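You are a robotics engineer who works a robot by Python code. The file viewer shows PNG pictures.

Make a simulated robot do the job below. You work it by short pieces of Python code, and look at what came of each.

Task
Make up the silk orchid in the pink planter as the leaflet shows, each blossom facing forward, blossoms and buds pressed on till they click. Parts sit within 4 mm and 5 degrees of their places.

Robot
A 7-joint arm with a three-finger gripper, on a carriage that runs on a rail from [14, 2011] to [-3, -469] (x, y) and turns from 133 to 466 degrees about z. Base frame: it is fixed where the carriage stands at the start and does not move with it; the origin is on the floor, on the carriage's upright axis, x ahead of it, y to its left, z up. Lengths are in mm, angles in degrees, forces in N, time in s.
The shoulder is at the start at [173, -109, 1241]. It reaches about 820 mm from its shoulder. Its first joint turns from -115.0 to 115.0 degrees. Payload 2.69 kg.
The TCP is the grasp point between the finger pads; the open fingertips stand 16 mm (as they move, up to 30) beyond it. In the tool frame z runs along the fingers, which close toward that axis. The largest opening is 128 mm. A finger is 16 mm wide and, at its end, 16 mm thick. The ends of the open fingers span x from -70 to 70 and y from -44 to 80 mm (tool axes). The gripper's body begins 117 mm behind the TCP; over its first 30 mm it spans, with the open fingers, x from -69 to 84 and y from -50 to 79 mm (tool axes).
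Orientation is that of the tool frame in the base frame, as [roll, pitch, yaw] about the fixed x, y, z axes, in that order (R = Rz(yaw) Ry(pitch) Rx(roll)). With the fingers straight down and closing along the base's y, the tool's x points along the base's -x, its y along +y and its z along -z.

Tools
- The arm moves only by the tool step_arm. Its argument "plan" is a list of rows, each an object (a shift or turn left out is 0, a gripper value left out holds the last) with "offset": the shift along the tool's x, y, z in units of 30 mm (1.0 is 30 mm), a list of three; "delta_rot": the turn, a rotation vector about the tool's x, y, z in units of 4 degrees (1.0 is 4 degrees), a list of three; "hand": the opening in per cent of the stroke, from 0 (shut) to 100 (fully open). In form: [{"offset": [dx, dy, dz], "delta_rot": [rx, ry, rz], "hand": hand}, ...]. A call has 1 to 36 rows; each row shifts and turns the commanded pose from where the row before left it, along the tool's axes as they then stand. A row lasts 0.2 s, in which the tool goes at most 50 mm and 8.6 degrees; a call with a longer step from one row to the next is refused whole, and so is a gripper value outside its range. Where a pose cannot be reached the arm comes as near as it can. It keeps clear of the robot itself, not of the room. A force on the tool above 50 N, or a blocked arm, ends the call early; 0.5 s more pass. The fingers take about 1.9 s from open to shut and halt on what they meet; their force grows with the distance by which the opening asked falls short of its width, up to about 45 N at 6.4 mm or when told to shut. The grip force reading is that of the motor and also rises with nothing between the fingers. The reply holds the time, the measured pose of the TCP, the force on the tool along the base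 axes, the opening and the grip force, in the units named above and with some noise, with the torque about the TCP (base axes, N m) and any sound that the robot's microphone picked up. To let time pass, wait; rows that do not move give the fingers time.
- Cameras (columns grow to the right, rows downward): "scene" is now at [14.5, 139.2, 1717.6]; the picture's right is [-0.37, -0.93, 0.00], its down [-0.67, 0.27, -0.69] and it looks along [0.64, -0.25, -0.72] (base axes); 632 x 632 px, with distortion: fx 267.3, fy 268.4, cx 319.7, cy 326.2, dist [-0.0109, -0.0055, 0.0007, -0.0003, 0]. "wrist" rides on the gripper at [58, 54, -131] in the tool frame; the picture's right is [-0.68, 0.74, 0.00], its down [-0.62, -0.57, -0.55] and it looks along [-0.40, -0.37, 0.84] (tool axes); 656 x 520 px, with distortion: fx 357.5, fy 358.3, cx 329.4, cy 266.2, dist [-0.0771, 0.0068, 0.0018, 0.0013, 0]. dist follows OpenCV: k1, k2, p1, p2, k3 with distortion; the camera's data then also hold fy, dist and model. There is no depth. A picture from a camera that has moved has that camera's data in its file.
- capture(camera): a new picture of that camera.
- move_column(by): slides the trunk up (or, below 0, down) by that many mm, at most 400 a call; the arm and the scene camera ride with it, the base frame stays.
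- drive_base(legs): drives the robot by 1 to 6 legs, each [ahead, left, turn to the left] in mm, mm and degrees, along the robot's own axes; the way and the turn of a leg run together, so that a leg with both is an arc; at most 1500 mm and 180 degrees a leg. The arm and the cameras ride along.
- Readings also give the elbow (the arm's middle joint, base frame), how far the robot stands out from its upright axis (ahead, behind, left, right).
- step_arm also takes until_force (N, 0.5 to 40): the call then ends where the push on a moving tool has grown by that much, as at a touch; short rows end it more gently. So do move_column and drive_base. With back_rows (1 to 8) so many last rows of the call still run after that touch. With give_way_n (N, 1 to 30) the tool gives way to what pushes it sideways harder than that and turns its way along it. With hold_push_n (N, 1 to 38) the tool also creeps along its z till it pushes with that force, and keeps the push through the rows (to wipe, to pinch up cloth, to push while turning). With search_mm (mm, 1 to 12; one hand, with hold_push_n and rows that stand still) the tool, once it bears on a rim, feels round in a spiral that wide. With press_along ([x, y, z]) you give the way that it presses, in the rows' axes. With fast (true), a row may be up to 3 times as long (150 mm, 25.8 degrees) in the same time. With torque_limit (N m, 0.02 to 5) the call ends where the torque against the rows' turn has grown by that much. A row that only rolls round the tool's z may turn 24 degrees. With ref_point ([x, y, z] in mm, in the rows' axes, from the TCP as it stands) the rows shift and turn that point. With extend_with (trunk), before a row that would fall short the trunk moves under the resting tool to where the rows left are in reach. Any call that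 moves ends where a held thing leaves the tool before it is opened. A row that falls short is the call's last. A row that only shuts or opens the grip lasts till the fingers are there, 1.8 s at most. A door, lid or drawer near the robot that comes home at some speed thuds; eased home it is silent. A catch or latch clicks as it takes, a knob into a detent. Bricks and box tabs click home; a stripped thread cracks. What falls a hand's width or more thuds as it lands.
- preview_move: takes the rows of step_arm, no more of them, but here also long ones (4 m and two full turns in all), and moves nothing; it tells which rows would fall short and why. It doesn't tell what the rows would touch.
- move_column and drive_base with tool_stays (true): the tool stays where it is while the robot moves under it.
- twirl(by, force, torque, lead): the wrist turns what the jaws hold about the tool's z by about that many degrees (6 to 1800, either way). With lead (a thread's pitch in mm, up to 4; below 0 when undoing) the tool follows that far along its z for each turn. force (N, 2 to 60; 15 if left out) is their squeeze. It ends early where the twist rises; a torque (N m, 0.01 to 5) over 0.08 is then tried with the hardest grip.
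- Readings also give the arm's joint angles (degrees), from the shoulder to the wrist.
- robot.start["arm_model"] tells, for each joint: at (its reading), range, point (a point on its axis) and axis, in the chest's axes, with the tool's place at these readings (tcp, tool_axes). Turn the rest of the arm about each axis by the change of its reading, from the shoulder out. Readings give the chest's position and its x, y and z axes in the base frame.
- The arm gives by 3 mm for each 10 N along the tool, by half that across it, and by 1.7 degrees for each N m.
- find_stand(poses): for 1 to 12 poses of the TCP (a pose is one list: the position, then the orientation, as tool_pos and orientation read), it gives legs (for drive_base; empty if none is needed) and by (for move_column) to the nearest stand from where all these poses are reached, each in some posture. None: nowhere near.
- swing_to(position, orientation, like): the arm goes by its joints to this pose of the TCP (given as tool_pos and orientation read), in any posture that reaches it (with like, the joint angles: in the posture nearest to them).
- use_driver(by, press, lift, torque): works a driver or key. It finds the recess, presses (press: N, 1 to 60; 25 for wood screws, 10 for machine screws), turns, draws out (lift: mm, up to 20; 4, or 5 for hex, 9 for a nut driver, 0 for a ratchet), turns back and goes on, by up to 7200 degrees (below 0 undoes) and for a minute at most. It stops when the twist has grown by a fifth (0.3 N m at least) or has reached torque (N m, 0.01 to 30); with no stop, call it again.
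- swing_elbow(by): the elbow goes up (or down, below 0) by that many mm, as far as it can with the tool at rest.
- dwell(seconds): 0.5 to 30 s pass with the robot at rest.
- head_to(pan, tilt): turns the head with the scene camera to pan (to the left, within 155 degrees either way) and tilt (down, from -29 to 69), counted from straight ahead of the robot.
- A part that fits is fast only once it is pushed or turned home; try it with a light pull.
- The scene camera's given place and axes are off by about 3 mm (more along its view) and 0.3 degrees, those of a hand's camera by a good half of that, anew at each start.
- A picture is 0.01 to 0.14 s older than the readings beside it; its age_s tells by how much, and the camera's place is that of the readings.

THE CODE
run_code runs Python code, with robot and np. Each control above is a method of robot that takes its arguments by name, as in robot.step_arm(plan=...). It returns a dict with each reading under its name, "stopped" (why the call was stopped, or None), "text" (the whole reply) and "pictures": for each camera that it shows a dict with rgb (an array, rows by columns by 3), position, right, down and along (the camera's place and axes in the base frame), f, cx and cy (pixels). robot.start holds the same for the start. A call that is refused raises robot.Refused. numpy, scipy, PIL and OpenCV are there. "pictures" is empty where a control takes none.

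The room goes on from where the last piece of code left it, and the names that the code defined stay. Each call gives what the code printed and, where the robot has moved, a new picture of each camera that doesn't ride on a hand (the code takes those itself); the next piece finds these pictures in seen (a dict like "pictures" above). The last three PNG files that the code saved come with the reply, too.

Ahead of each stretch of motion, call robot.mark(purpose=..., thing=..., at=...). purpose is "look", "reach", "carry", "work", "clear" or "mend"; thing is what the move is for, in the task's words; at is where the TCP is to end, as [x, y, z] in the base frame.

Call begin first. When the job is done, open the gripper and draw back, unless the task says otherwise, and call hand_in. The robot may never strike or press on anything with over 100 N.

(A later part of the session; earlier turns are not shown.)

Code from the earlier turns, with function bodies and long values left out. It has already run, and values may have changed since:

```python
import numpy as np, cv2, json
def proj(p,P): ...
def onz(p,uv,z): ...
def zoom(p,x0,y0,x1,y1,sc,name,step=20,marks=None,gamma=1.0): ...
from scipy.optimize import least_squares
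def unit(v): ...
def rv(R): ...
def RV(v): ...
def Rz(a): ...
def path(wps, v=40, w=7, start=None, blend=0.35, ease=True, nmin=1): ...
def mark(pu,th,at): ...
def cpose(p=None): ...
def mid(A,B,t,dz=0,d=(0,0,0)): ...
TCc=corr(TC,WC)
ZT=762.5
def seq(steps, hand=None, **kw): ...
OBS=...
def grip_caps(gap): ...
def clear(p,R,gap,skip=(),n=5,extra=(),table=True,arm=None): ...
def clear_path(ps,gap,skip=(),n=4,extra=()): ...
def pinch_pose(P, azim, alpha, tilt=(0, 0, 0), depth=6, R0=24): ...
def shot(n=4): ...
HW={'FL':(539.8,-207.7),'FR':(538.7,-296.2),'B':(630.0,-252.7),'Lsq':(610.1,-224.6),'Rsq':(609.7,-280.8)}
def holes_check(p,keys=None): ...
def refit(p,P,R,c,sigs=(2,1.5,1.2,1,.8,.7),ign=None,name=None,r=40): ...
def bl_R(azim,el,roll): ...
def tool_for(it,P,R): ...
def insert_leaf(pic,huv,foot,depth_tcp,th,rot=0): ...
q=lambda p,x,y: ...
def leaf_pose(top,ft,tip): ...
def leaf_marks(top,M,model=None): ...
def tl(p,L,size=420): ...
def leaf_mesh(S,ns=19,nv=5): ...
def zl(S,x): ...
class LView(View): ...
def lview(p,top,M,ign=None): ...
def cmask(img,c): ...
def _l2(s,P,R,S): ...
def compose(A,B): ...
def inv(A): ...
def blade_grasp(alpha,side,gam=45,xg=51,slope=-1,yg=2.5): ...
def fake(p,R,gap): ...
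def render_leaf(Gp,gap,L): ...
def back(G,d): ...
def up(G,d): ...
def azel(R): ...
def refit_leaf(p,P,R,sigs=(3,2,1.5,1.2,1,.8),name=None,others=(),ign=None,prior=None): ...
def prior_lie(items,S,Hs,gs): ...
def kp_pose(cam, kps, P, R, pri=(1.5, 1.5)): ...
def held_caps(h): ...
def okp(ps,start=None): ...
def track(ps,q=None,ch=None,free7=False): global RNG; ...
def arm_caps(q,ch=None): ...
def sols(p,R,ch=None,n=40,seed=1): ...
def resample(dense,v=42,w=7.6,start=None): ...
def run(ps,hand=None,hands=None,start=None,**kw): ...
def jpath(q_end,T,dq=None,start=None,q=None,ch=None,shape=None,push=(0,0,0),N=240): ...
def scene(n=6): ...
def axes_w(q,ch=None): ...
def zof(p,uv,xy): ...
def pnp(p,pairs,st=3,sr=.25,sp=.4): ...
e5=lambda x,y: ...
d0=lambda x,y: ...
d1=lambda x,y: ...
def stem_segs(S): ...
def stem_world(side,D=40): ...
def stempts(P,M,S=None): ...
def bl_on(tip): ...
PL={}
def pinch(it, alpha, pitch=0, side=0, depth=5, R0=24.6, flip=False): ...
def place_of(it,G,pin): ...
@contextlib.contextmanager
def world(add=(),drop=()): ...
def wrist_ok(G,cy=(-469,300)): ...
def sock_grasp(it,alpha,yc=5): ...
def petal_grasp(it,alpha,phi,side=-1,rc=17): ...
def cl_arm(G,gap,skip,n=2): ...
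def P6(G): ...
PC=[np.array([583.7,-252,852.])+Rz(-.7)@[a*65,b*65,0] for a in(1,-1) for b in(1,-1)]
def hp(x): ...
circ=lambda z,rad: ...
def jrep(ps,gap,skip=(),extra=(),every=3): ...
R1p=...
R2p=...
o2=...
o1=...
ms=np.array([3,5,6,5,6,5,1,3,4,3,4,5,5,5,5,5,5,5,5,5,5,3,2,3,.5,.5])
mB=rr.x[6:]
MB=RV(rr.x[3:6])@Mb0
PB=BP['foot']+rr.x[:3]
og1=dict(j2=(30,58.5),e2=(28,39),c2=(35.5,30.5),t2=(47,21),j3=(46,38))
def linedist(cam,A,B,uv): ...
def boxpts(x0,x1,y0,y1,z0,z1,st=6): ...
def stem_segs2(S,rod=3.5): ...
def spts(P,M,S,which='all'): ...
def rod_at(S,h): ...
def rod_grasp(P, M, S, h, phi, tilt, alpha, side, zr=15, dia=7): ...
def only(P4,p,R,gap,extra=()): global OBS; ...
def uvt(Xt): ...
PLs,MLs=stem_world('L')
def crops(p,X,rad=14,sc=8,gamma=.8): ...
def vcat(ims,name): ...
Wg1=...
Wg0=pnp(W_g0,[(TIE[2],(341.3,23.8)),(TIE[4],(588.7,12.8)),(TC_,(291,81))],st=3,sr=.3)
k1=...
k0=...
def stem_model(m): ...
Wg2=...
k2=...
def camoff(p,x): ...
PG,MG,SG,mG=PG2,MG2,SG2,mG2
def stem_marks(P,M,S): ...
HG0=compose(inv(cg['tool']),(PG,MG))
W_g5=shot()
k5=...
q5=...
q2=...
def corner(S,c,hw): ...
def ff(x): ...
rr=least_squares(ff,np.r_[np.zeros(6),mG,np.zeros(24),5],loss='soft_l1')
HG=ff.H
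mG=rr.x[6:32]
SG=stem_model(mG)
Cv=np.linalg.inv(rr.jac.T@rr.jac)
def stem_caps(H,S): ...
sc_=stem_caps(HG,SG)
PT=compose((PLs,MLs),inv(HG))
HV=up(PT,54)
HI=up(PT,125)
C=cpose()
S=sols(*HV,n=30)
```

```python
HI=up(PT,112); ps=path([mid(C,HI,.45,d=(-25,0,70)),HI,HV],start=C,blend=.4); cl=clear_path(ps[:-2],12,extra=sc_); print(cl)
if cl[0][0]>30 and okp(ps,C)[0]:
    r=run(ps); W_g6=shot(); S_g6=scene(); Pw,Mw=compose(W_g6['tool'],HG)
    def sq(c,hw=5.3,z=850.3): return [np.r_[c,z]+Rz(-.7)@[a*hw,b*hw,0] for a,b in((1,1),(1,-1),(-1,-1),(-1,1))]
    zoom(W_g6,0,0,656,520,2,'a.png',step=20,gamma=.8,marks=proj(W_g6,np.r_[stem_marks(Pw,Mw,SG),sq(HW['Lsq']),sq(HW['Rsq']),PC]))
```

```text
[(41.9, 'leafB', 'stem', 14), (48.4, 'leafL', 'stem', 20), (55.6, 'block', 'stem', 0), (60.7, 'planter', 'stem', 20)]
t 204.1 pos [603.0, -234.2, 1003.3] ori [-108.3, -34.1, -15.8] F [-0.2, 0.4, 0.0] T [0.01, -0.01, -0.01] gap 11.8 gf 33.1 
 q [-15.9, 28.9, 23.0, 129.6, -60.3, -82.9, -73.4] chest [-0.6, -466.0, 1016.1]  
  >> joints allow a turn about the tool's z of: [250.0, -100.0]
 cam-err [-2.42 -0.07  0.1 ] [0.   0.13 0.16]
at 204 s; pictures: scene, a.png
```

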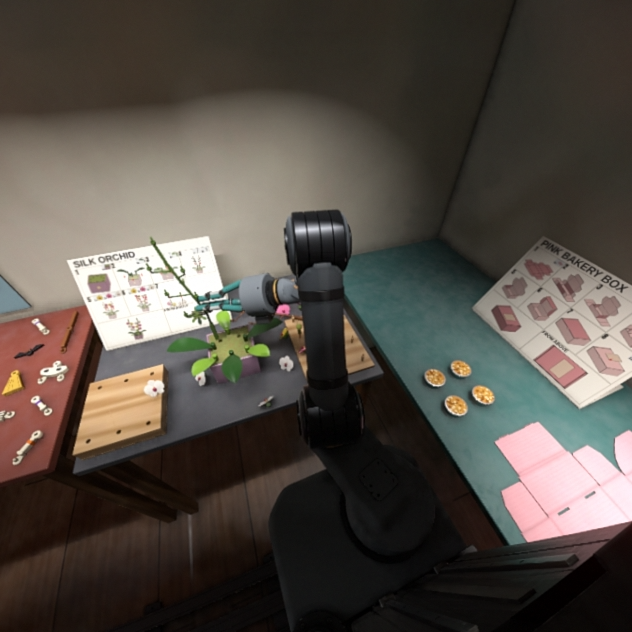

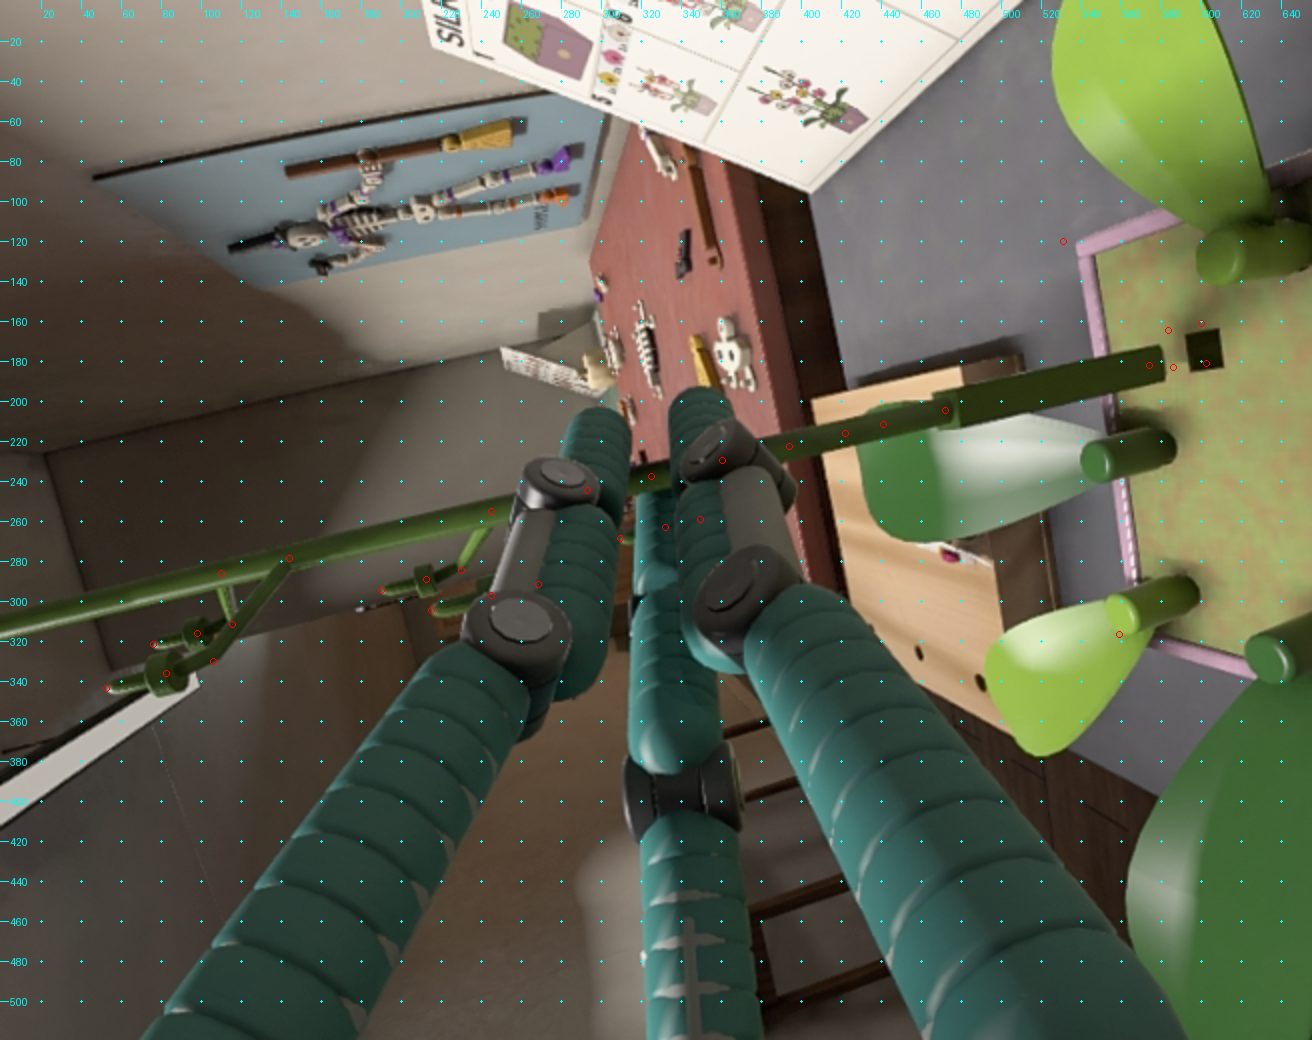

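```python
zoom(W_g6,520,100,656,345,5,'a.png',step=10,gamma=.7)
zoom(W_g6,560,150,630,205,15,'b.png',step=10,gamma=.6)
sm=stem_marks(Pw,Mw,SG); uv=proj(S_g6,sm); zoom(S_g6,140,230,270,385,8,'c.png',step=10,gamma=.8,marks=proj(S_g6,np.r_[sm,[[*HW['Lsq'],850.3],[*HW['Rsq'],850.3]],PC]))
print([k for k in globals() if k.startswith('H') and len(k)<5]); print(OBS['leafL'][-1],OBS['leafF'][-1],OBS['leafR'][-1],OBS['leafboard'].min(0),OBS['leafboard'].max(0))
```

```text
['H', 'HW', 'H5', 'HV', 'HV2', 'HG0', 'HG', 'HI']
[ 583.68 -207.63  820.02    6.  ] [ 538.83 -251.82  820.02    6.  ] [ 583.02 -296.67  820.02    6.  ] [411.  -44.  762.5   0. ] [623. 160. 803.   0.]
at 204 s; pictures: a.png, b.png, c.png
```

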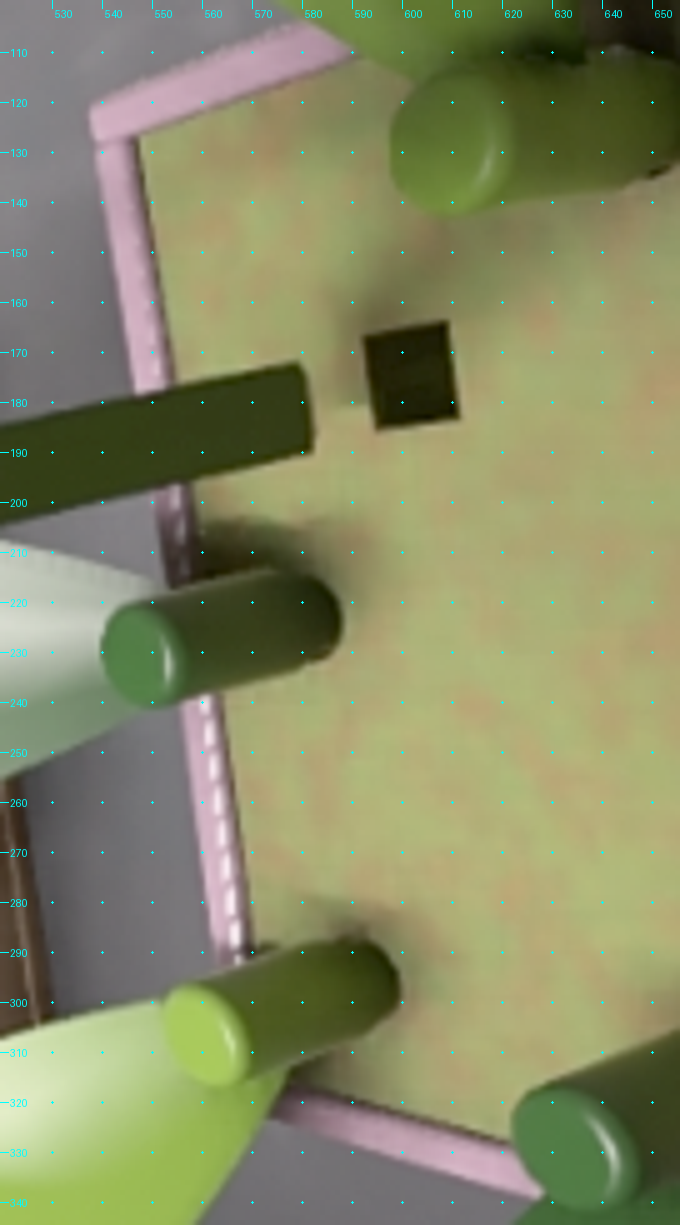

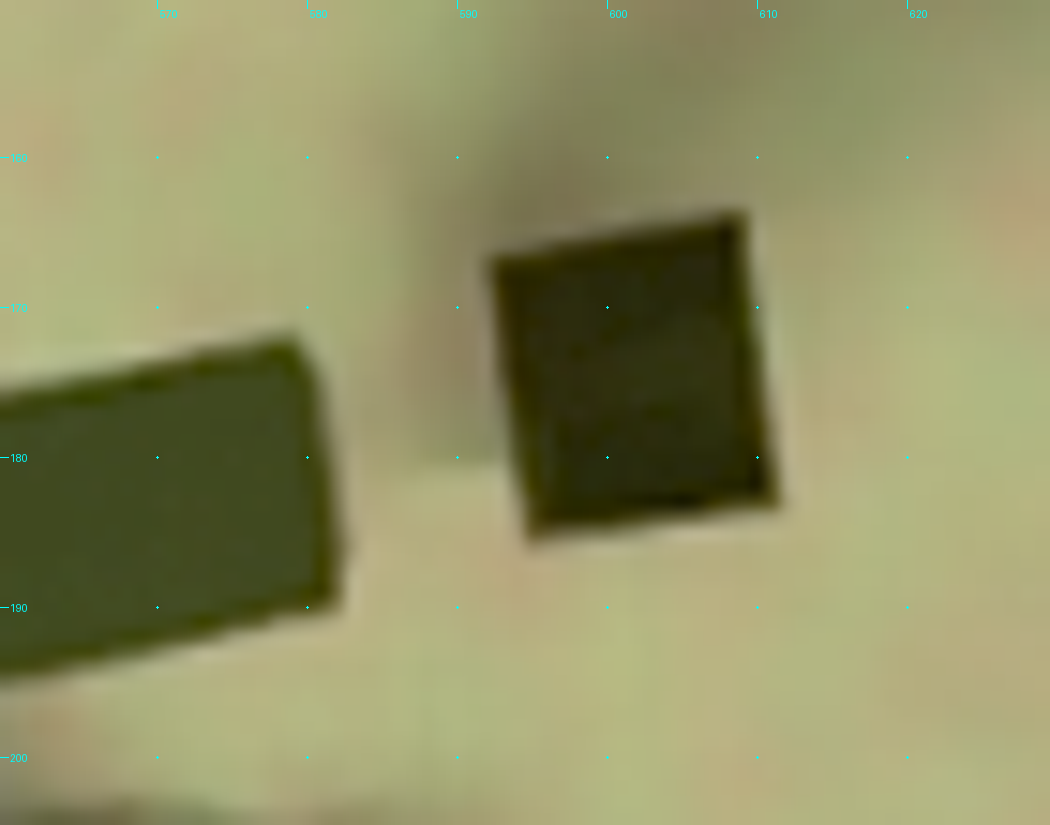

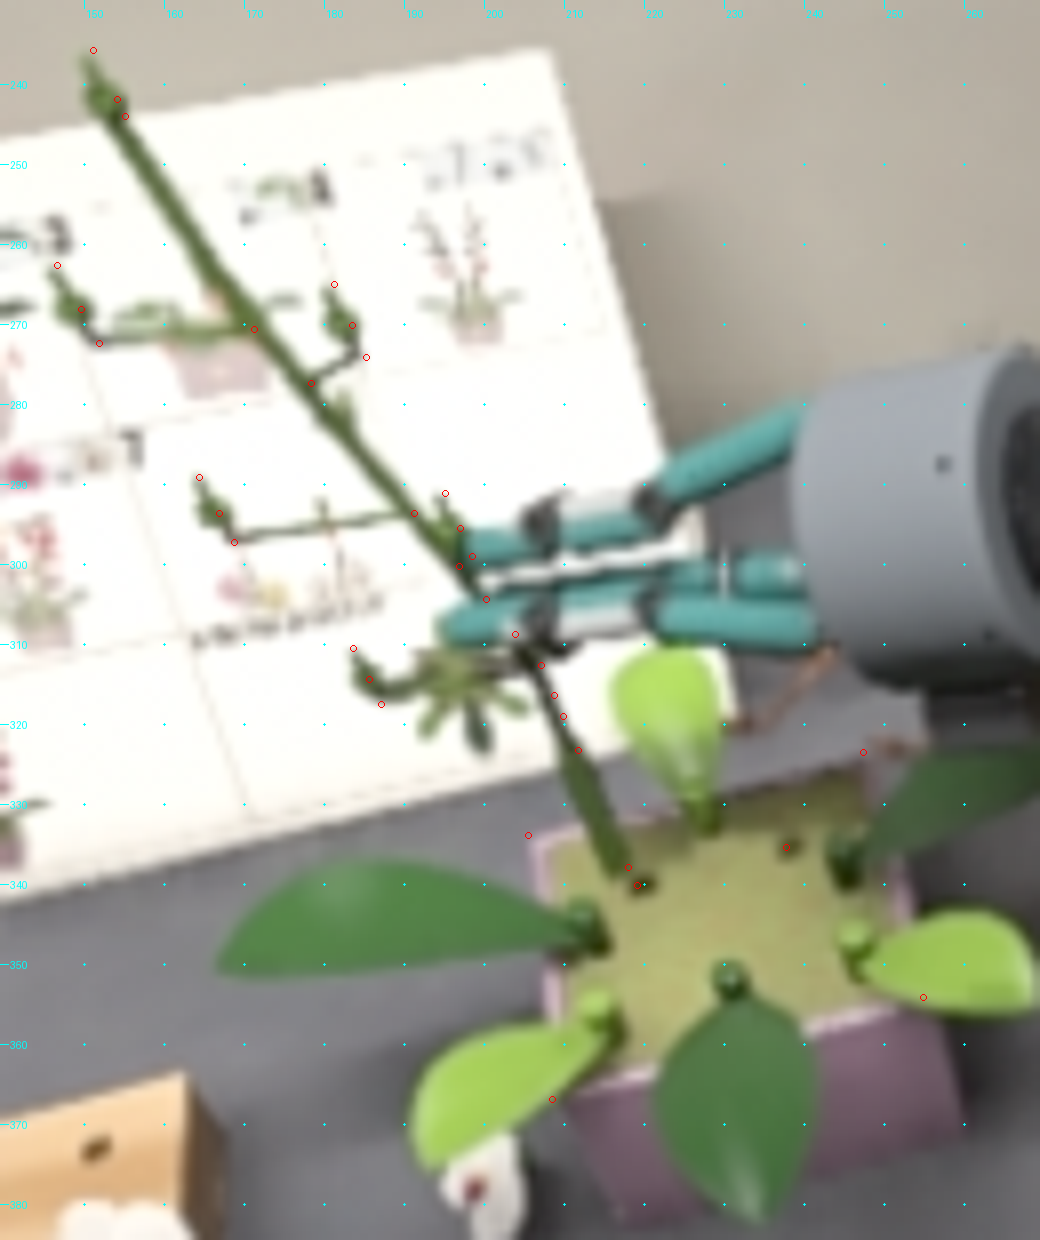

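```python
TOPS=dict(B=(630,-252.7,874.5),L=(583.7,-207.4,874.5),FL=(539.8,-207.4,874.5),F=(538.8,-251.8,874.5),R=(583,-296.5,874.5),FR=(538.7,-296.2,874.5))
Q=sq(HW['Lsq'])
pairs=[(Q[0],(592,166.7)),(Q[1],(609,163.7)),(Q[2],(611.5,183.3)),(Q[3],(594.8,185.7)),(TOPS['B'],(608.5,127.5)),(TOPS['L'],(547.5,231)),(TOPS['FL'],(560.5,306.8)),(TOPS['F'],(633,329)),(PC[0]+[-.5,-.5,0],(538.5,121.5))]
Wp=pnp(W_g6,pairs,st=4,sr=.4)
Pw,Mw=compose(Wp['tool'],HG); print('foot',Pw,'hole',HW['Lsq'],'rot to target',rv(MLs@Mw.T))
Sp=pnp(S_g6,[([*HW['Lsq'],850.3],(219.7,340)),([*HW['Rsq'],850.3],(238.3,335.2)),(TOPS['FL'],(214,355)),(TOPS['FR'],(246.3,346.5)),(TOPS['F'],(230.8,351))],st=3,sr=.15)
ks=dict(ct=(152.7,242),c5=(148.7,268),c4=(181.8,269.5),c3=(166,293.5),c1=(185.2,314))
for k,uv in ks.items(): print(k,np.array(uv)-proj(Sp,Pw+Mw@SG[k]))
print(proj(Sp,np.array([Pw,Pw+Mw@SG['collar']])))
```

```text
pnp [ 0.07  4.89 -1.69  0.3  -0.06 -0.56] res px [-0.1 -0.5  0.3 -0.9  0.7 -0.1 -0.1 -0.1  0.1  0.8  1.5  2.3 -0.7  0.9 -0.3 -1.7 -0.7  0.1] sd [1.41 0.99 1.35]
foot [ 609.12 -218.62  863.24] hole (610.1, -224.4) rot to target [-0.31 -0.08  0.4 ]
pnp [ 1.86  1.4   0.28  0.03 -0.01  0.01] res px [ 0.2  0.6  0.2  0.6  0.1 -0.2 -0.3 -0.2 -0.5 -0.4] sd [2.72 1.93 2.59]
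ct [-0.44 -0.6 ]
c5 [ 0.21 -0.72]
c4 [-0.62 -1.5 ]
c3 [ 0.33 -0.77]
c1 [ 0.8  -1.05]
[[216.78 338.58]
 [210.65 323.98]]
at 204 s; pictures: none, as the robot has not moved
```

```python
seq([{'d':(1,-5.5,-3),'r':(-.3,0,.3)},(0,0,-4),(0,0,-3)],until_force=2.5)
W_g7=shot(); S_g7=scene()
zoom(W_g7,520,100,656,345,5,'a.png',step=10,gamma=.7)
zoom(W_g7,550,150,620,205,15,'b.png',step=10,gamma=.6)
```

```text
t 205.1 pos [605.9, -240.7, 993.8] ori [-108.4, -34.6, -15.7] F [0.1, 0.3, -0.9] T [-0.05, 0.06, -0.04] gap 11.8 gf 33.3 
 q [-15.5, 29.3, 25.1, 129.6, -59.9, -83.6, -75.9] chest [-0.5, -466.0, 1016.1]  
  >> joints allow a turn about the tool's z of: [250.0, -100.0]
at 205 s; pictures: scene, a.png, b.png
```

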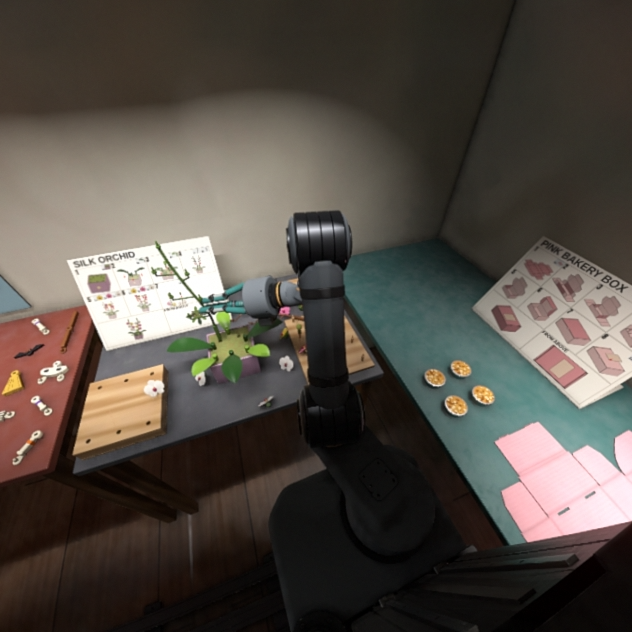

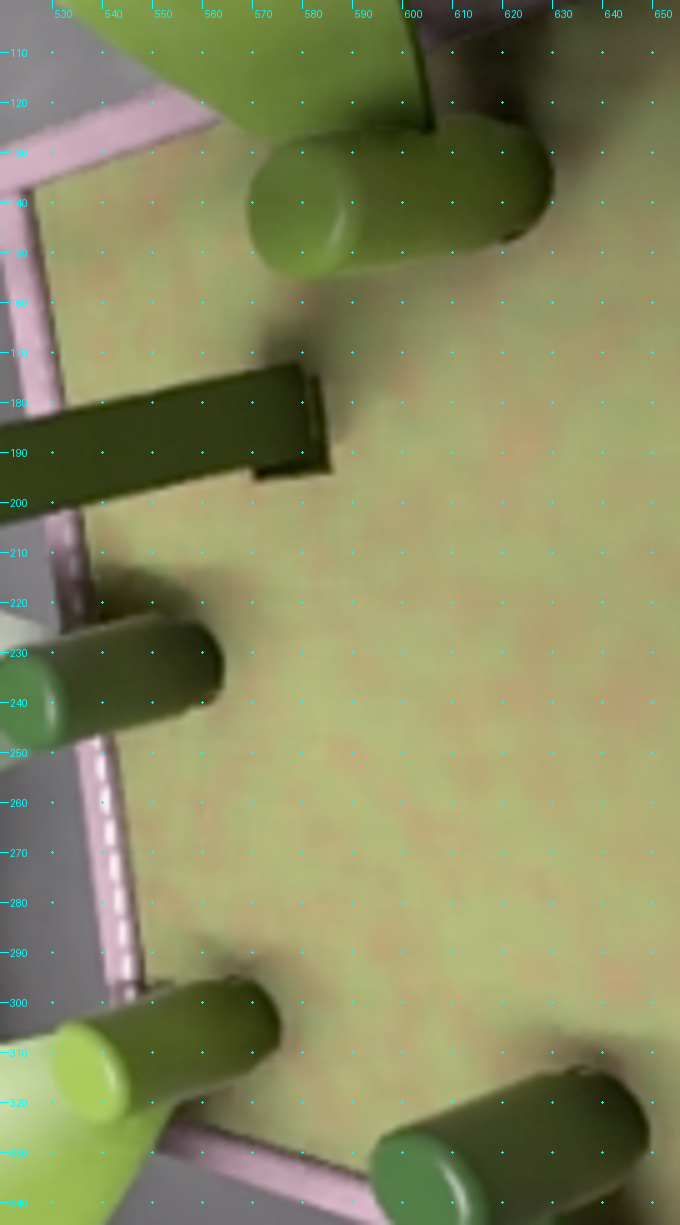

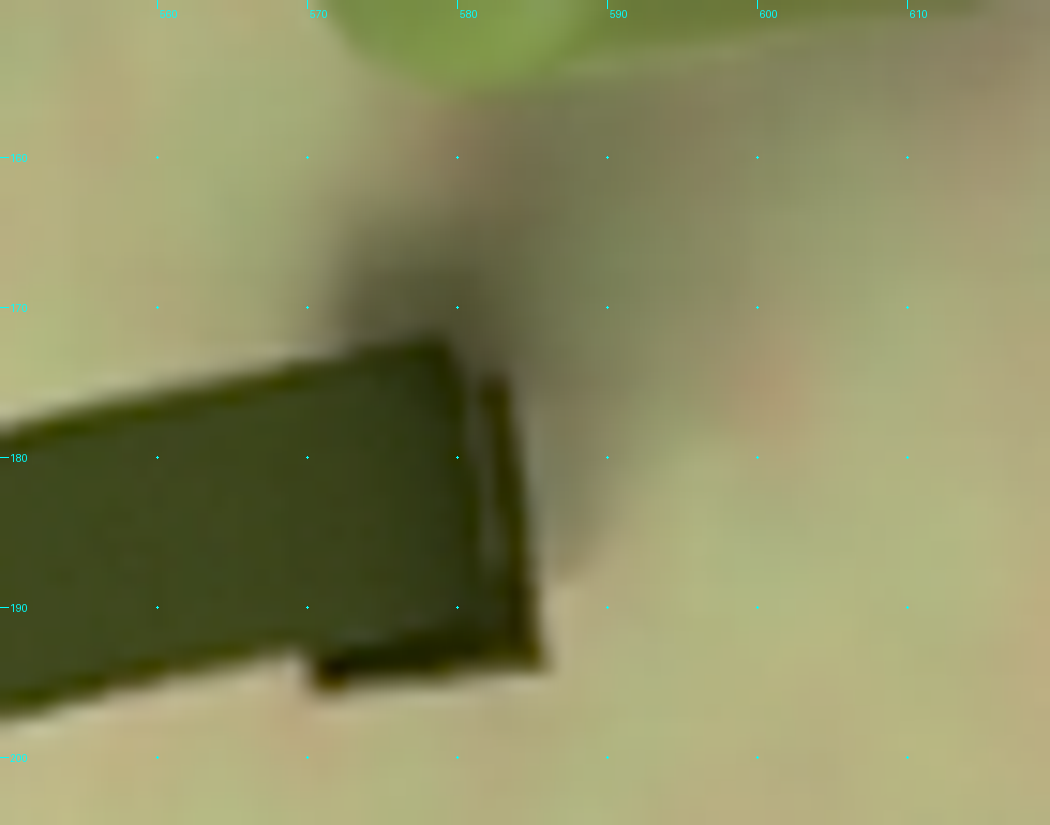

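```python
Q=sq(HW['Lsq'])
pairs=[(Q[1],(583.3,174.3)),(Q[2],(586,194.3)),(Q[3],(570,195.8)),(TOPS['B'],(579,140.5)),(TOPS['L'],(524.5,239.7)),(TOPS['FL'],(537.5,314))]
W7=camoff(W_g7,np.array([0.07,4.89,-1.69,.3,-.06,-.56]))
Wp=pnp(W7,pairs[:3]*3+pairs[3:],st=1,sr=.1)
Pw,Mw=compose(Wp['tool'],HG); print('foot',Pw,'hole',HW['Lsq'],'rot to target',rv(MLs@Mw.T))
print(proj(Wp,np.array([Pw+Mw@corner(SG,c,4.75) for c in((-1,-1,0),(-1,1,0))])))
```

```text
pnp [-0.07 -1.89  0.68 -0.04 -0.02  0.02] res px [-0.  -0.2  0.1 -0.3  0.1  0.1 -0.  -0.2  0.1 -0.3  0.1  0.1 -0.  -0.2  0.1 -0.3  0.1  0.1 -0.4  1.5  1.1  2.3 -1.3  0.5] sd [0.39 0.85 0.84]
foot [ 612.08 -226.01  853.19] hole (610.1, -224.4) rot to target [-0.07  0.33  0.31]
[[580.26 171.95]
 [582.79 190.02]]
at 205 s; pictures: none, as the robot has not moved
```

```python
seq([(-2.1,1.3,-.5),(0,0,-1)],until_force=2.5)
W_g8=shot()
zoom(W_g8,550,155,610,205,16,'b.png',step=10,gamma=.6)
```

```text
t 205.8 pos [605.5, -239.8, 991.7] ori [-108.5, -34.6, -15.7] F [-0.2, 0.2, 0.1] T [0.0, 0.03, -0.03] gap 11.8 gf 33.6 
 q [-15.5, 29.4, 25.0, 130.0, -59.9, -83.6, -76.1] chest [-0.5, -466.0, 1016.1]  
  >> joints allow a turn about the tool's z of: [250.0, -100.0]
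at 206 s; pictures: scene, b.png
```

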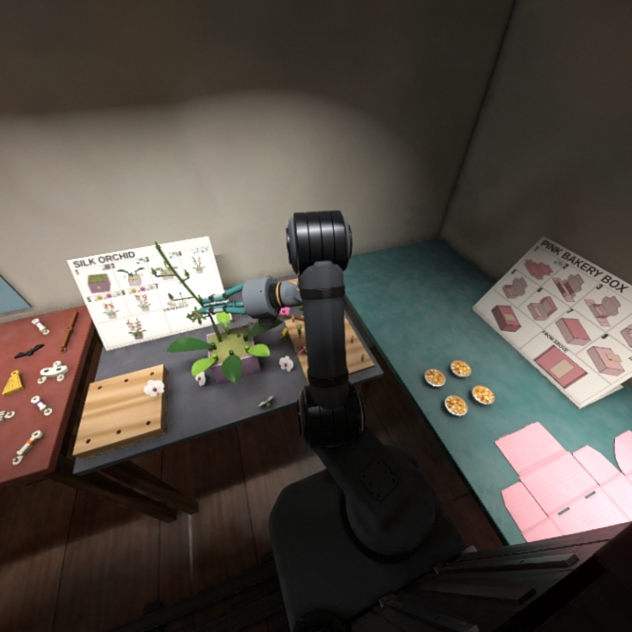

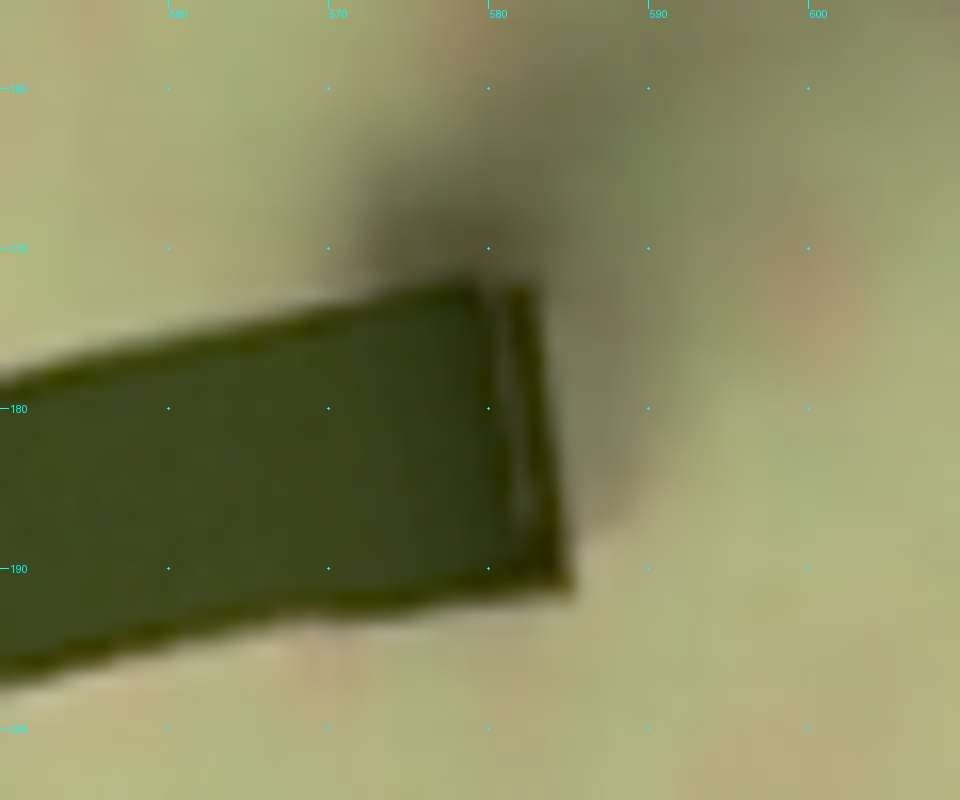

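```python
z0=cpose()[0][2]
seq([(-.9,0,-.3),(0,0,-1),(0,0,-1.2),(0,0,-1.5),(0,0,-2.5)]+[(0,0,-4)]*7+[(0,0,-2)]*10,until_force=4)
print('went',z0-cpose()[0][2])
W_g9=shot(); zoom(W_g9,440,130,620,260,6,'b.png',step=10,gamma=.6)
```

```text
t 209.2 pos [604.3, -238.1, 956.7] ori [-108.2, -34.6, -16.0] F [-0.2, 1.0, 1.5] T [0.12, -0.04, 0.0] gap 11.8 gf 32.6 
 q [-16.2, 30.4, 32.0, 131.1, -56.8, -85.3, -83.9] chest [-0.6, -466.0, 1016.0] STOP stopped in row 14: the force on the tool changed by as much as was asked; the commanded pose now lies on the row's line, as far along as the tool got
  >> joints allow a turn about the tool's z of: [260.0, -90.0]
  >> stopped in row 14: the force on the tool changed by as much as was asked; the commanded pose now lies on the row's line, as far along as the tool got
went 36.15322428366494
at 209 s; pictures: scene, b.png
```

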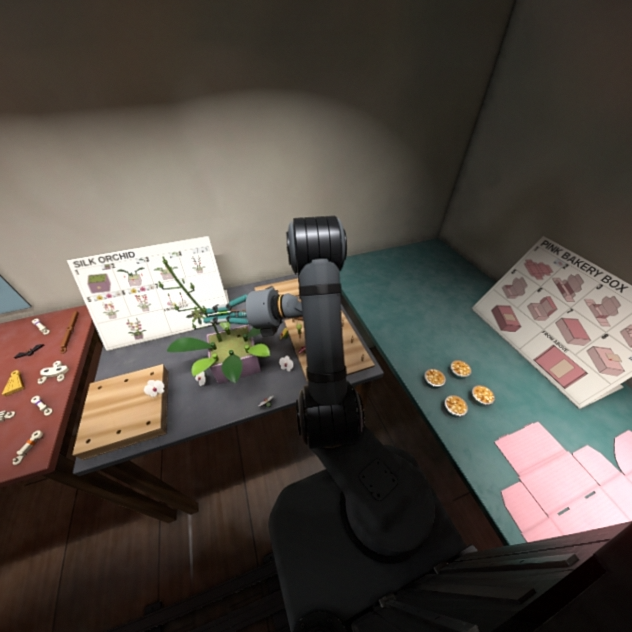

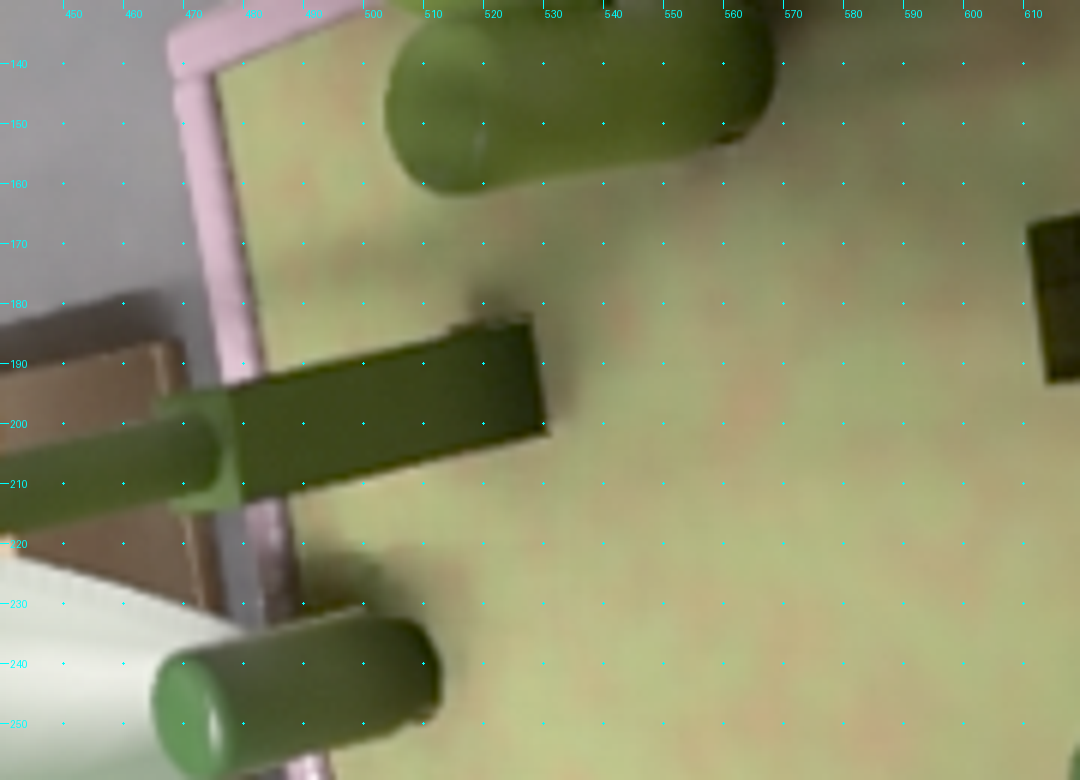

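```python
mark('work','green stem',cpose()[0]-[0,0,2])
seq([(0,.7,0)]+[(0,0,-1.2)]*10,until_force=10)
print('went',z0-cpose()[0][2])
W_g10=shot(); zoom(W_g10,440,130,620,260,6,'b.png',step=10,gamma=.6)
```

```text
t 210.9 pos [603.2, -237.7, 956.4] ori [-108.4, -34.7, -15.8] F [0.3, 0.3, 3.4] T [-0.03, -0.03, -0.03] gap 11.8 gf 33.5 
 q [-16.3, 30.4, 31.9, 131.2, -56.7, -85.0, -84.1] chest [-0.8, -466.2, 1016.0] STOP stopped in row 6: the force on the tool changed by as much as was asked; the commanded pose now lies on the row's line, as far along as the tool got
  >> joints allow a turn about the tool's z of: [260.0, -90.0]
  >> stopped in row 6: the force on the tool changed by as much as was asked; the commanded pose now lies on the row's line, as far along as the tool got
went 35.94272713230555
at 211 s; pictures: scene, b.png
```

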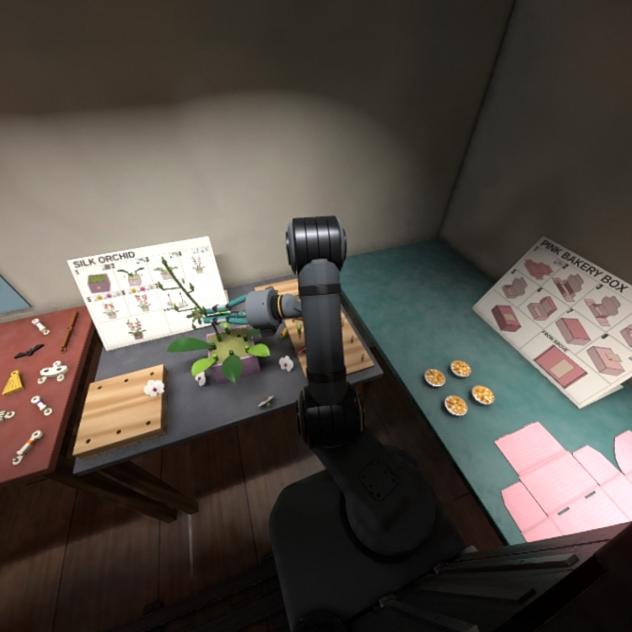

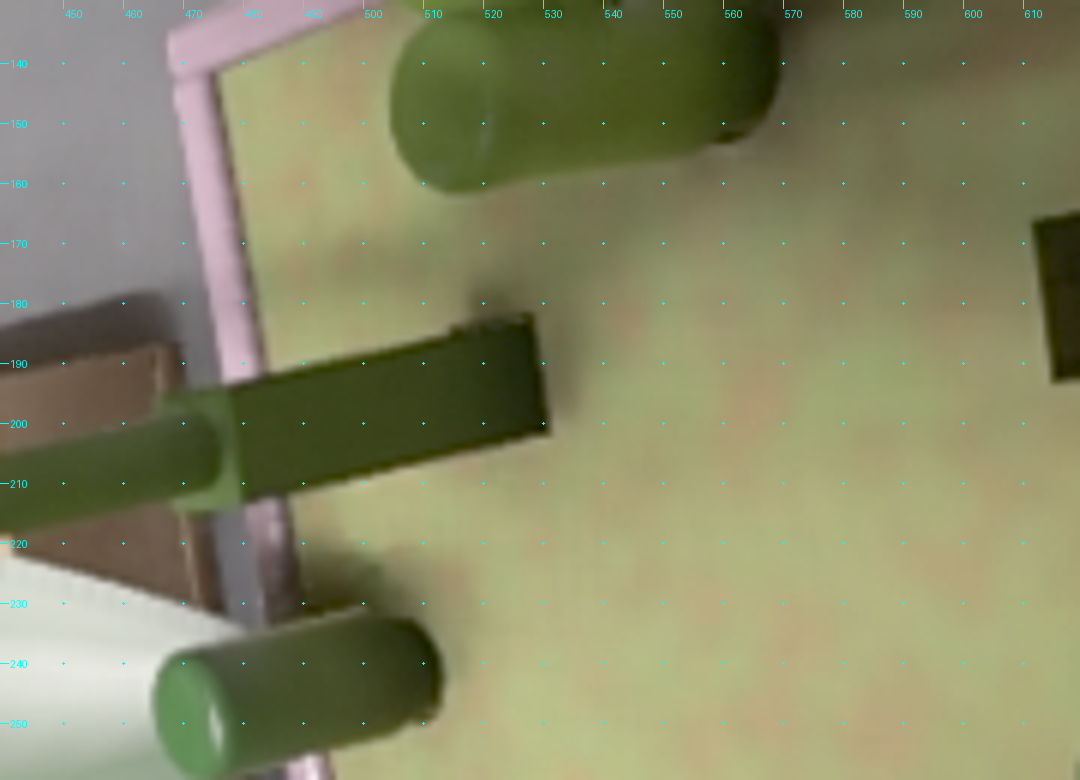

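```python
PLs,MLs=stem_world('L',35); PRs,MRs=stem_world('R',35)
OBS['stemL']=spts(PLs,MLs,SG); PL['stemL']=OBS['stemL']; PL['stemR']=spts(PRs,MRs,SG)
def ff(x):
    M=RV(x[3:6])@MB; P=PB+x[:3]; r=[]
    for cam,o in((R1p,o1),(R2p,o2)):
        for k,uv in o.items(): r+=list((proj(cam,P+M@SG[k])-uv).ravel()/(.5*{'j':1.8,'e':3,'f':2}.get(k[0],1)))
    return np.array(r)
rr=least_squares(ff,np.zeros(6),loss='soft_l1'); print(rr.x,rr.fun.round(1)); MB2=RV(rr.x[3:6])@MB; PB2=PB+rr.x[:3]
BW={k:PB2+MB2@v for k,v in SG.items()}; print({k:v.round(0).tolist() for k,v in BW.items()})
LF=OBS['leaflet']; e=LF[LF[:,1]<LF[:,1].min()+3]; print(e[:6],e[-1],len(LF))
print('corner',onz(R2p,(195.7,142),ZT),onz(R2p,(0,464),ZT))
zoom(R2p,100,30,260,180,7,'a.png',step=10,marks=proj(R2p,np.r_[e[:,:3],stem_marks(PB2,MB2,SG)]))
```

```text
[ 1.19  1.29  0.8  -0.04  0.48 -0.24] [-0.3 -0.8 -2.8  0.7  0.5  0.1  1.8  1.7 -0.1  2.8 -0.6 -0.4 -0.3 -0.2 -0.2 -0.9 -0.8  0.3  0.2 -2.5 -0.5 -2.3  0.4 -1.4 -1.6 -0.8 -1.8 -0.8  0.5
  0.9  2.8  1.8  2.3  1.7  0.3 -0.   0.3  0.9  1.7  1.3  0.6  0.3  2.1  1.7 -0.3 -0.8 -1.  -0.4  0.1  3.3  0.3  0.1  0.3 -0.5 -1.3  0.1 -0.3  0.6
 -0.  -0.4 -0.9 -1.1]
{'foot': [660.0, -530.0, 782.0], 'collar': [698.0, -479.0, 783.0], 'j1': [722.0, -446.0, 784.0], 't1': [707.0, -385.0, 770.0], 'c1': [699.0, -396.0, 769.0], 'e1': [692.0, -405.0, 769.0], 'j2': [741.0, -400.0, 786.0], 't2': [772.0, -371.0, 768.0], 'c2': [763.0, -382.0, 768.0], 'e2': [757.0, -391.0, 768.0], 'j3': [750.0, -378.0, 787.0], 't3': [737.0, -316.0, 772.0], 'c3': [729.0, -328.0, 772.0], 'e3': [722.0, -336.0, 771.0], 'j4': [772.0, -329.0, 788.0], 't4': [813.0, -307.0, 770.0], 'c4': [804.0, -318.0, 770.0], 'e4': [798.0, -327.0, 770.0], 'j5': [778.0, -307.0, 789.0], 't5': [775.0, -254.0, 774.0], 'c5': [767.0,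 -265.0, 774.0], 'e5': [760.0, -274.0, 774.0], 'jt': [814.0, -248.0, 791.0], 'ct': [817.0, -244.0, 791.0], 'tip': [825.0, -233.0, 792.0]}
[[ 776.   -268.    762.5     0.  ]
 [ 779.29 -268.    767.92    0.  ]
 [ 782.57 -268.    773.34    0.  ]
 [ 785.86 -268.    778.76    0.  ]
 [ 789.14 -268.    784.17    0.  ]
 [ 792.43 -268.    789.59    0.  ]] [ 937. -268. 1028.    0.] 3500
corner [ 776.12 -263.04  762.5 ] [778.45  92.62 762.5 ]
at 211 s; pictures: a.png
```

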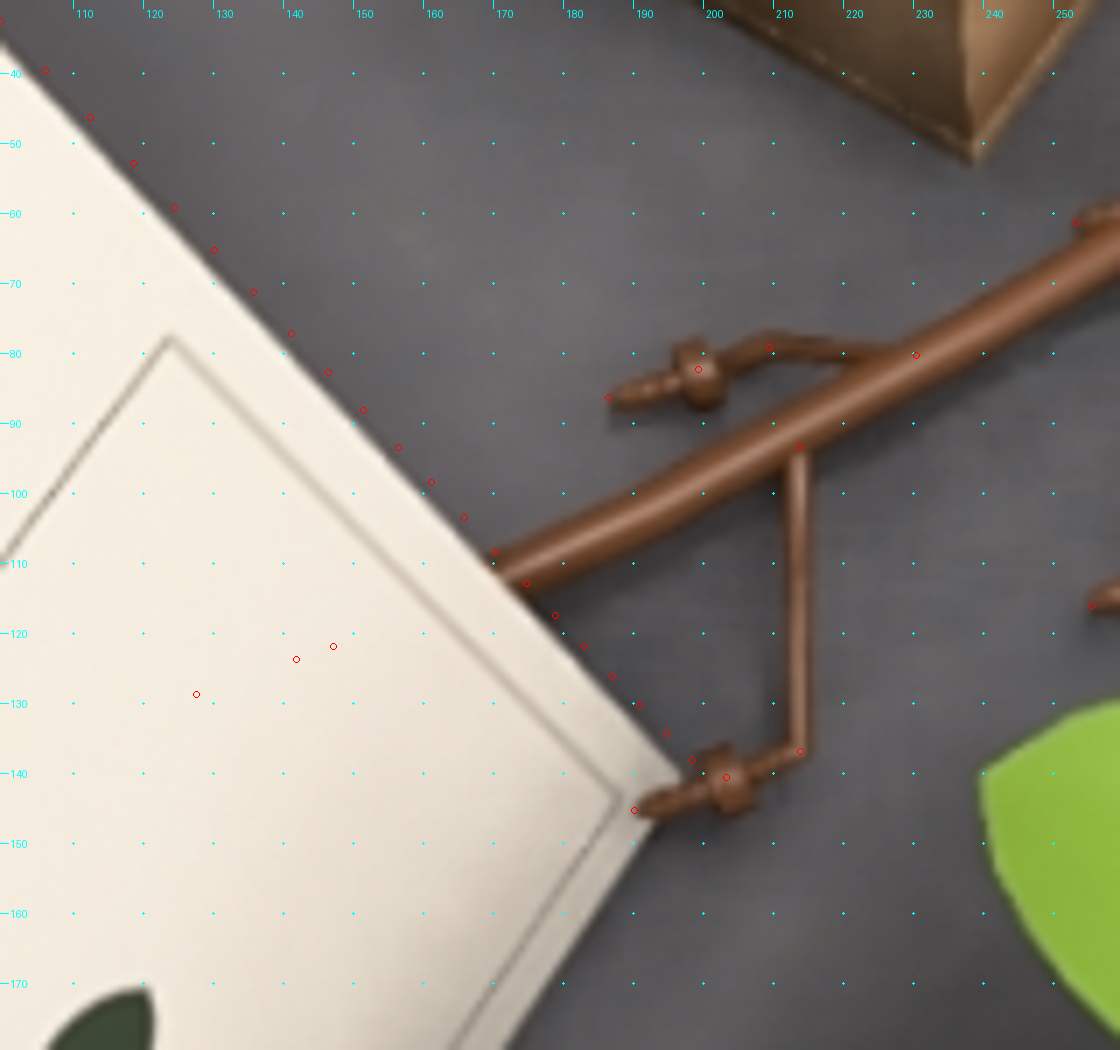

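```python
PB,MB=PB2-[0,0,1.],MB2; OBS.pop('brown',None)
# leaflet with thickness and true edge
n_=unit(np.array([265.5,0,-161.])); LFp=[]
for s_ in np.r_[np.arange(0,120,2.),np.arange(120,311,6.)]:
    for y in np.r_[np.arange(-265,-215,2.),np.arange(-215,158,8.)]: LFp.append(np.r_[np.array([776.5,y,762.5])+unit(np.array([161,0,265.5]))*s_+n_*1.2,1.2])
OBS['leaflet']=np.array(LFp)
twB=spts(PB,MB,SG,'twigs'); res=[]
Mk=Rz(-90)@MRs   # the stem turned so that its back is to the right
print('back dir',-Mk[:,1],'out dir',Mk[:,0])
Mk=Rz(-90)@MRs if (-(Rz(-90)@MRs)[:,1])[1]<0 else Rz(90)@MRs; print('back dir',-Mk[:,1],'out dir',Mk[:,0])
for h in(84,128,134,140,200):
  for phi in(150,165,180):
    for tilt in(0,12,24):
      for side in(1,-1):
        G=rod_grasp(PB,MB,SG,h,phi,tilt,210,side,zr=17,dia=6.4); w_=G[0]-280*G[1][:,2]; rad=np.hypot(w_[0]+3,min(w_[1]+469,0))
        ct=only(twB,*G,24)[0]; c1=clear(*G,24,n=2)
        if ct<0 or c1[0][0]<0: continue
        Gp=rod_grasp(PRs,Mk,SG,h,phi,tilt,210,side,zr=17,dia=6.4); c2=clear(*Gp,26,n=1)[0]
        print(h,phi,tilt,side,round(rad),ct,c1,c2,uvt(G[1].T@(PB-G[0])).round().tolist(),[float(v) for v in azel(G[1])],[float(v) for v in azel(Gp[1])])
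```

```text
back dir [-0.01 -1.   -0.  ] out dir [-1.    0.01  0.  ]
back dir [-0.01 -1.   -0.  ] out dir [-1.    0.01  0.  ]
128 150 0 1 625 3.9 [(0.2, 'm4', 'tip90'), (1.4, 'table', 'tip210')] (4.3, 'leafR', 'prox90') [591.0, 224.0] [146.2, 62.9] [-120.7, -0.0]
128 150 12 1 664 3.6 [(2.1, 'table', 'tip210'), (2.5, 'm4', 'tip90')] (25.2, 'leafR', 'k2_90') [556.0, 204.0] [120.7, 61.1] [-120.7, 12.0]
128 150 24 1 706 2.5 [(2.1, 'm4', 'tip330'), (3.1, 'table', 'tip210')] (37.6, 'leafR', 'k1_90') [519.0, 191.0] [100.6, 55.4] [-120.7, 24.0]
128 165 24 1 760 1.4 [(1.1, 'm4', 'tip90'), (2.9, 'table', 'tip330')] (39.7, 'leafR', 'k2_90') [520.0, 194.0] [79.9, 64.5] [-105.7, 24.0]
134 150 0 1 627 4.0 [(0.4, 'm4', 'tip90'), (1.6, 'table', 'tip210')] (10.2, 'leafR', 'prox90') [602.0, 221.0] [146.2, 62.9] [-120.7, -0.0]
134 150 12 1 667 3.9 [(2.3, 'table', 'tip210'), (2.9, 'm4', 'tip90')] (30.9, 'leafR', 'k2_90') [564.0, 201.0] [120.7, 61.1] [-120.7, 12.0]
134 150 24 1 709 3.6 [(3.3, 'table', 'tip210'), (3.9, 'y2', 'mid210')] (42.4, 'stemL', 'tip210') [525.0, 188.0] [100.6, 55.4] [-120.7, 24.0]
134 165 24 1 762 2.6 [(1.3, 'm4', 'tip90'), (3.1, 'table', 'tip330')] (44.4, 'stemL', 'tip330') [527.0, 191.0] [79.9, 64.5] [-105.7, 24.0]
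140 150 12 1 669 3.1 [(1.5, 'm4', 'tip90'), (2.5, 'table', 'tip210')] (36.7, 'leafR', 'k2_90') [573.0, 198.0] [120.7, 61.1] [-120.7, 12.0]
200 150 0 1 654 3.8 [(3.9, 'table', 'tip210'), (8.4, 'y2', 'tip210')] (39.9, 'stemL', 'tip210') [721.0, 185.0] [146.2, 62.9] [-120.7, -0.0]
200 165 0 1 713 3.4 [(7.4, 'table', 'tip210'), (9.9, 'y2', 'tip210')] (44.0, 'stemL', 'tip210') [729.0, 193.0] [149.8, 77.9] [-105.7, -0.0]
200 165 12 1 751 2.4 [(8.1, 'table', 'tip210'), (9.4, 'y2', 'tip210')] (44.5, 'stemL', 'tip210') [659.0, 167.0] [101.3, 74.0] [-105.7, 12.0]
200 165 24 1 789 1.4 [(5.6, 'table', 'tip330'), (9.1, 'y2', 'tip210')] (45.3, 'stemL', 'tip210') [596.0, 152.0] [79.9, 64.5] [-105.7, 24.0]
200 180 0 1 775 1.4 [(9.3, 'block', 'k1_90'), (9.5, 'table', 'tip90')] (43.6, 'stemL', 'tip90') [740.0, 199.0] [-60.6, 86.8] [-90.7, -0.0]
200 180 12 1 811 2.7 [(6.6, 'table', 'tip330'), (7.7, 'block', 'k1_90')] (46.7, 'stemL', 'tip90') [668.0, 171.0] [38.4, 78.9] [-90.7, 12.0]
200 180 24 1 846 2.3 [(2.9, 'table', 'tip330'), (5.9, 'block', 'k1_90')] (42.5, 'stemL', 'tip330') [604.0, 154.0] [46.6, 67.1] [-90.7, 24.0]
at 211 s; pictures: none, as the robot has not moved
```

```python
twK=spts(PRs,Mk,SG,'twigs'); res=[]
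def zr_for(h,phi,tilt):
    c,t=rod_at(SG,h); d=np.array([np.sin(np.radians(phi))*np.cos(np.radians(tilt)),np.cos(np.radians(phi))*np.cos(np.radians(tilt)),np.sin(np.radians(tilt))])
    ob=np.degrees(np.arcsin(d@t)); return 18.5-13*abs(np.tan(np.radians(ob))),ob
import time; t0=time.time()
for h in(82,86,126,132,138,144,196,202,208):
  for phi in(30,40,50,60,80,90,100,110,118):
    for tilt in(0,10,20,30):
      for side in(1,-1):
        zr,ob=zr_for(h,phi,tilt)
        if abs(ob)>36: continue
        G=rod_grasp(PRs,Mk,SG,h,phi,tilt,210,side,zr=zr,dia=6.4)
        ct=only(twK,*G,23)[0]
        if ct<1: continue
        ct=min([ct]+[only(twK,*back(G,d_),23)[0] for d_ in(10,20,30,45,60)])
        if ct<1: continue
        c1=clear(*G,23,n=1)[0]; Gp=rod_grasp(PRs,MRs,SG,h,phi,tilt,210,side,zr=zr,dia=6.4); c2=clear(*Gp,23,n=1)[0]
        if min(c1[0],c2[0])<2: continue
        res.append((h,phi,tilt,side,round(ob),ct,c1,c2,uvt(G[1].T@(PRs-G[0])).round().tolist(),round((Gp[0]-280*Gp[1][:,2])[0])))
print(time.time()-t0)
for r_ in res: print(r_)
```

```text
6.84631872177124
(86, 118, 20, 1, 21, 1.4, (2.0, 'leafR', 'k1_90'), (11.2, 'leafB', 'tip90'), [482.0, 186.0], 739)
(144, 80, 20, 1, 33, 3.2, (24.6, 'stemL', 'k1_210'), (43.8, 'leafR', 'k2_90'), [556.0, 144.0], 562)
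at 211 s; pictures: none, as the robot has not moved
```

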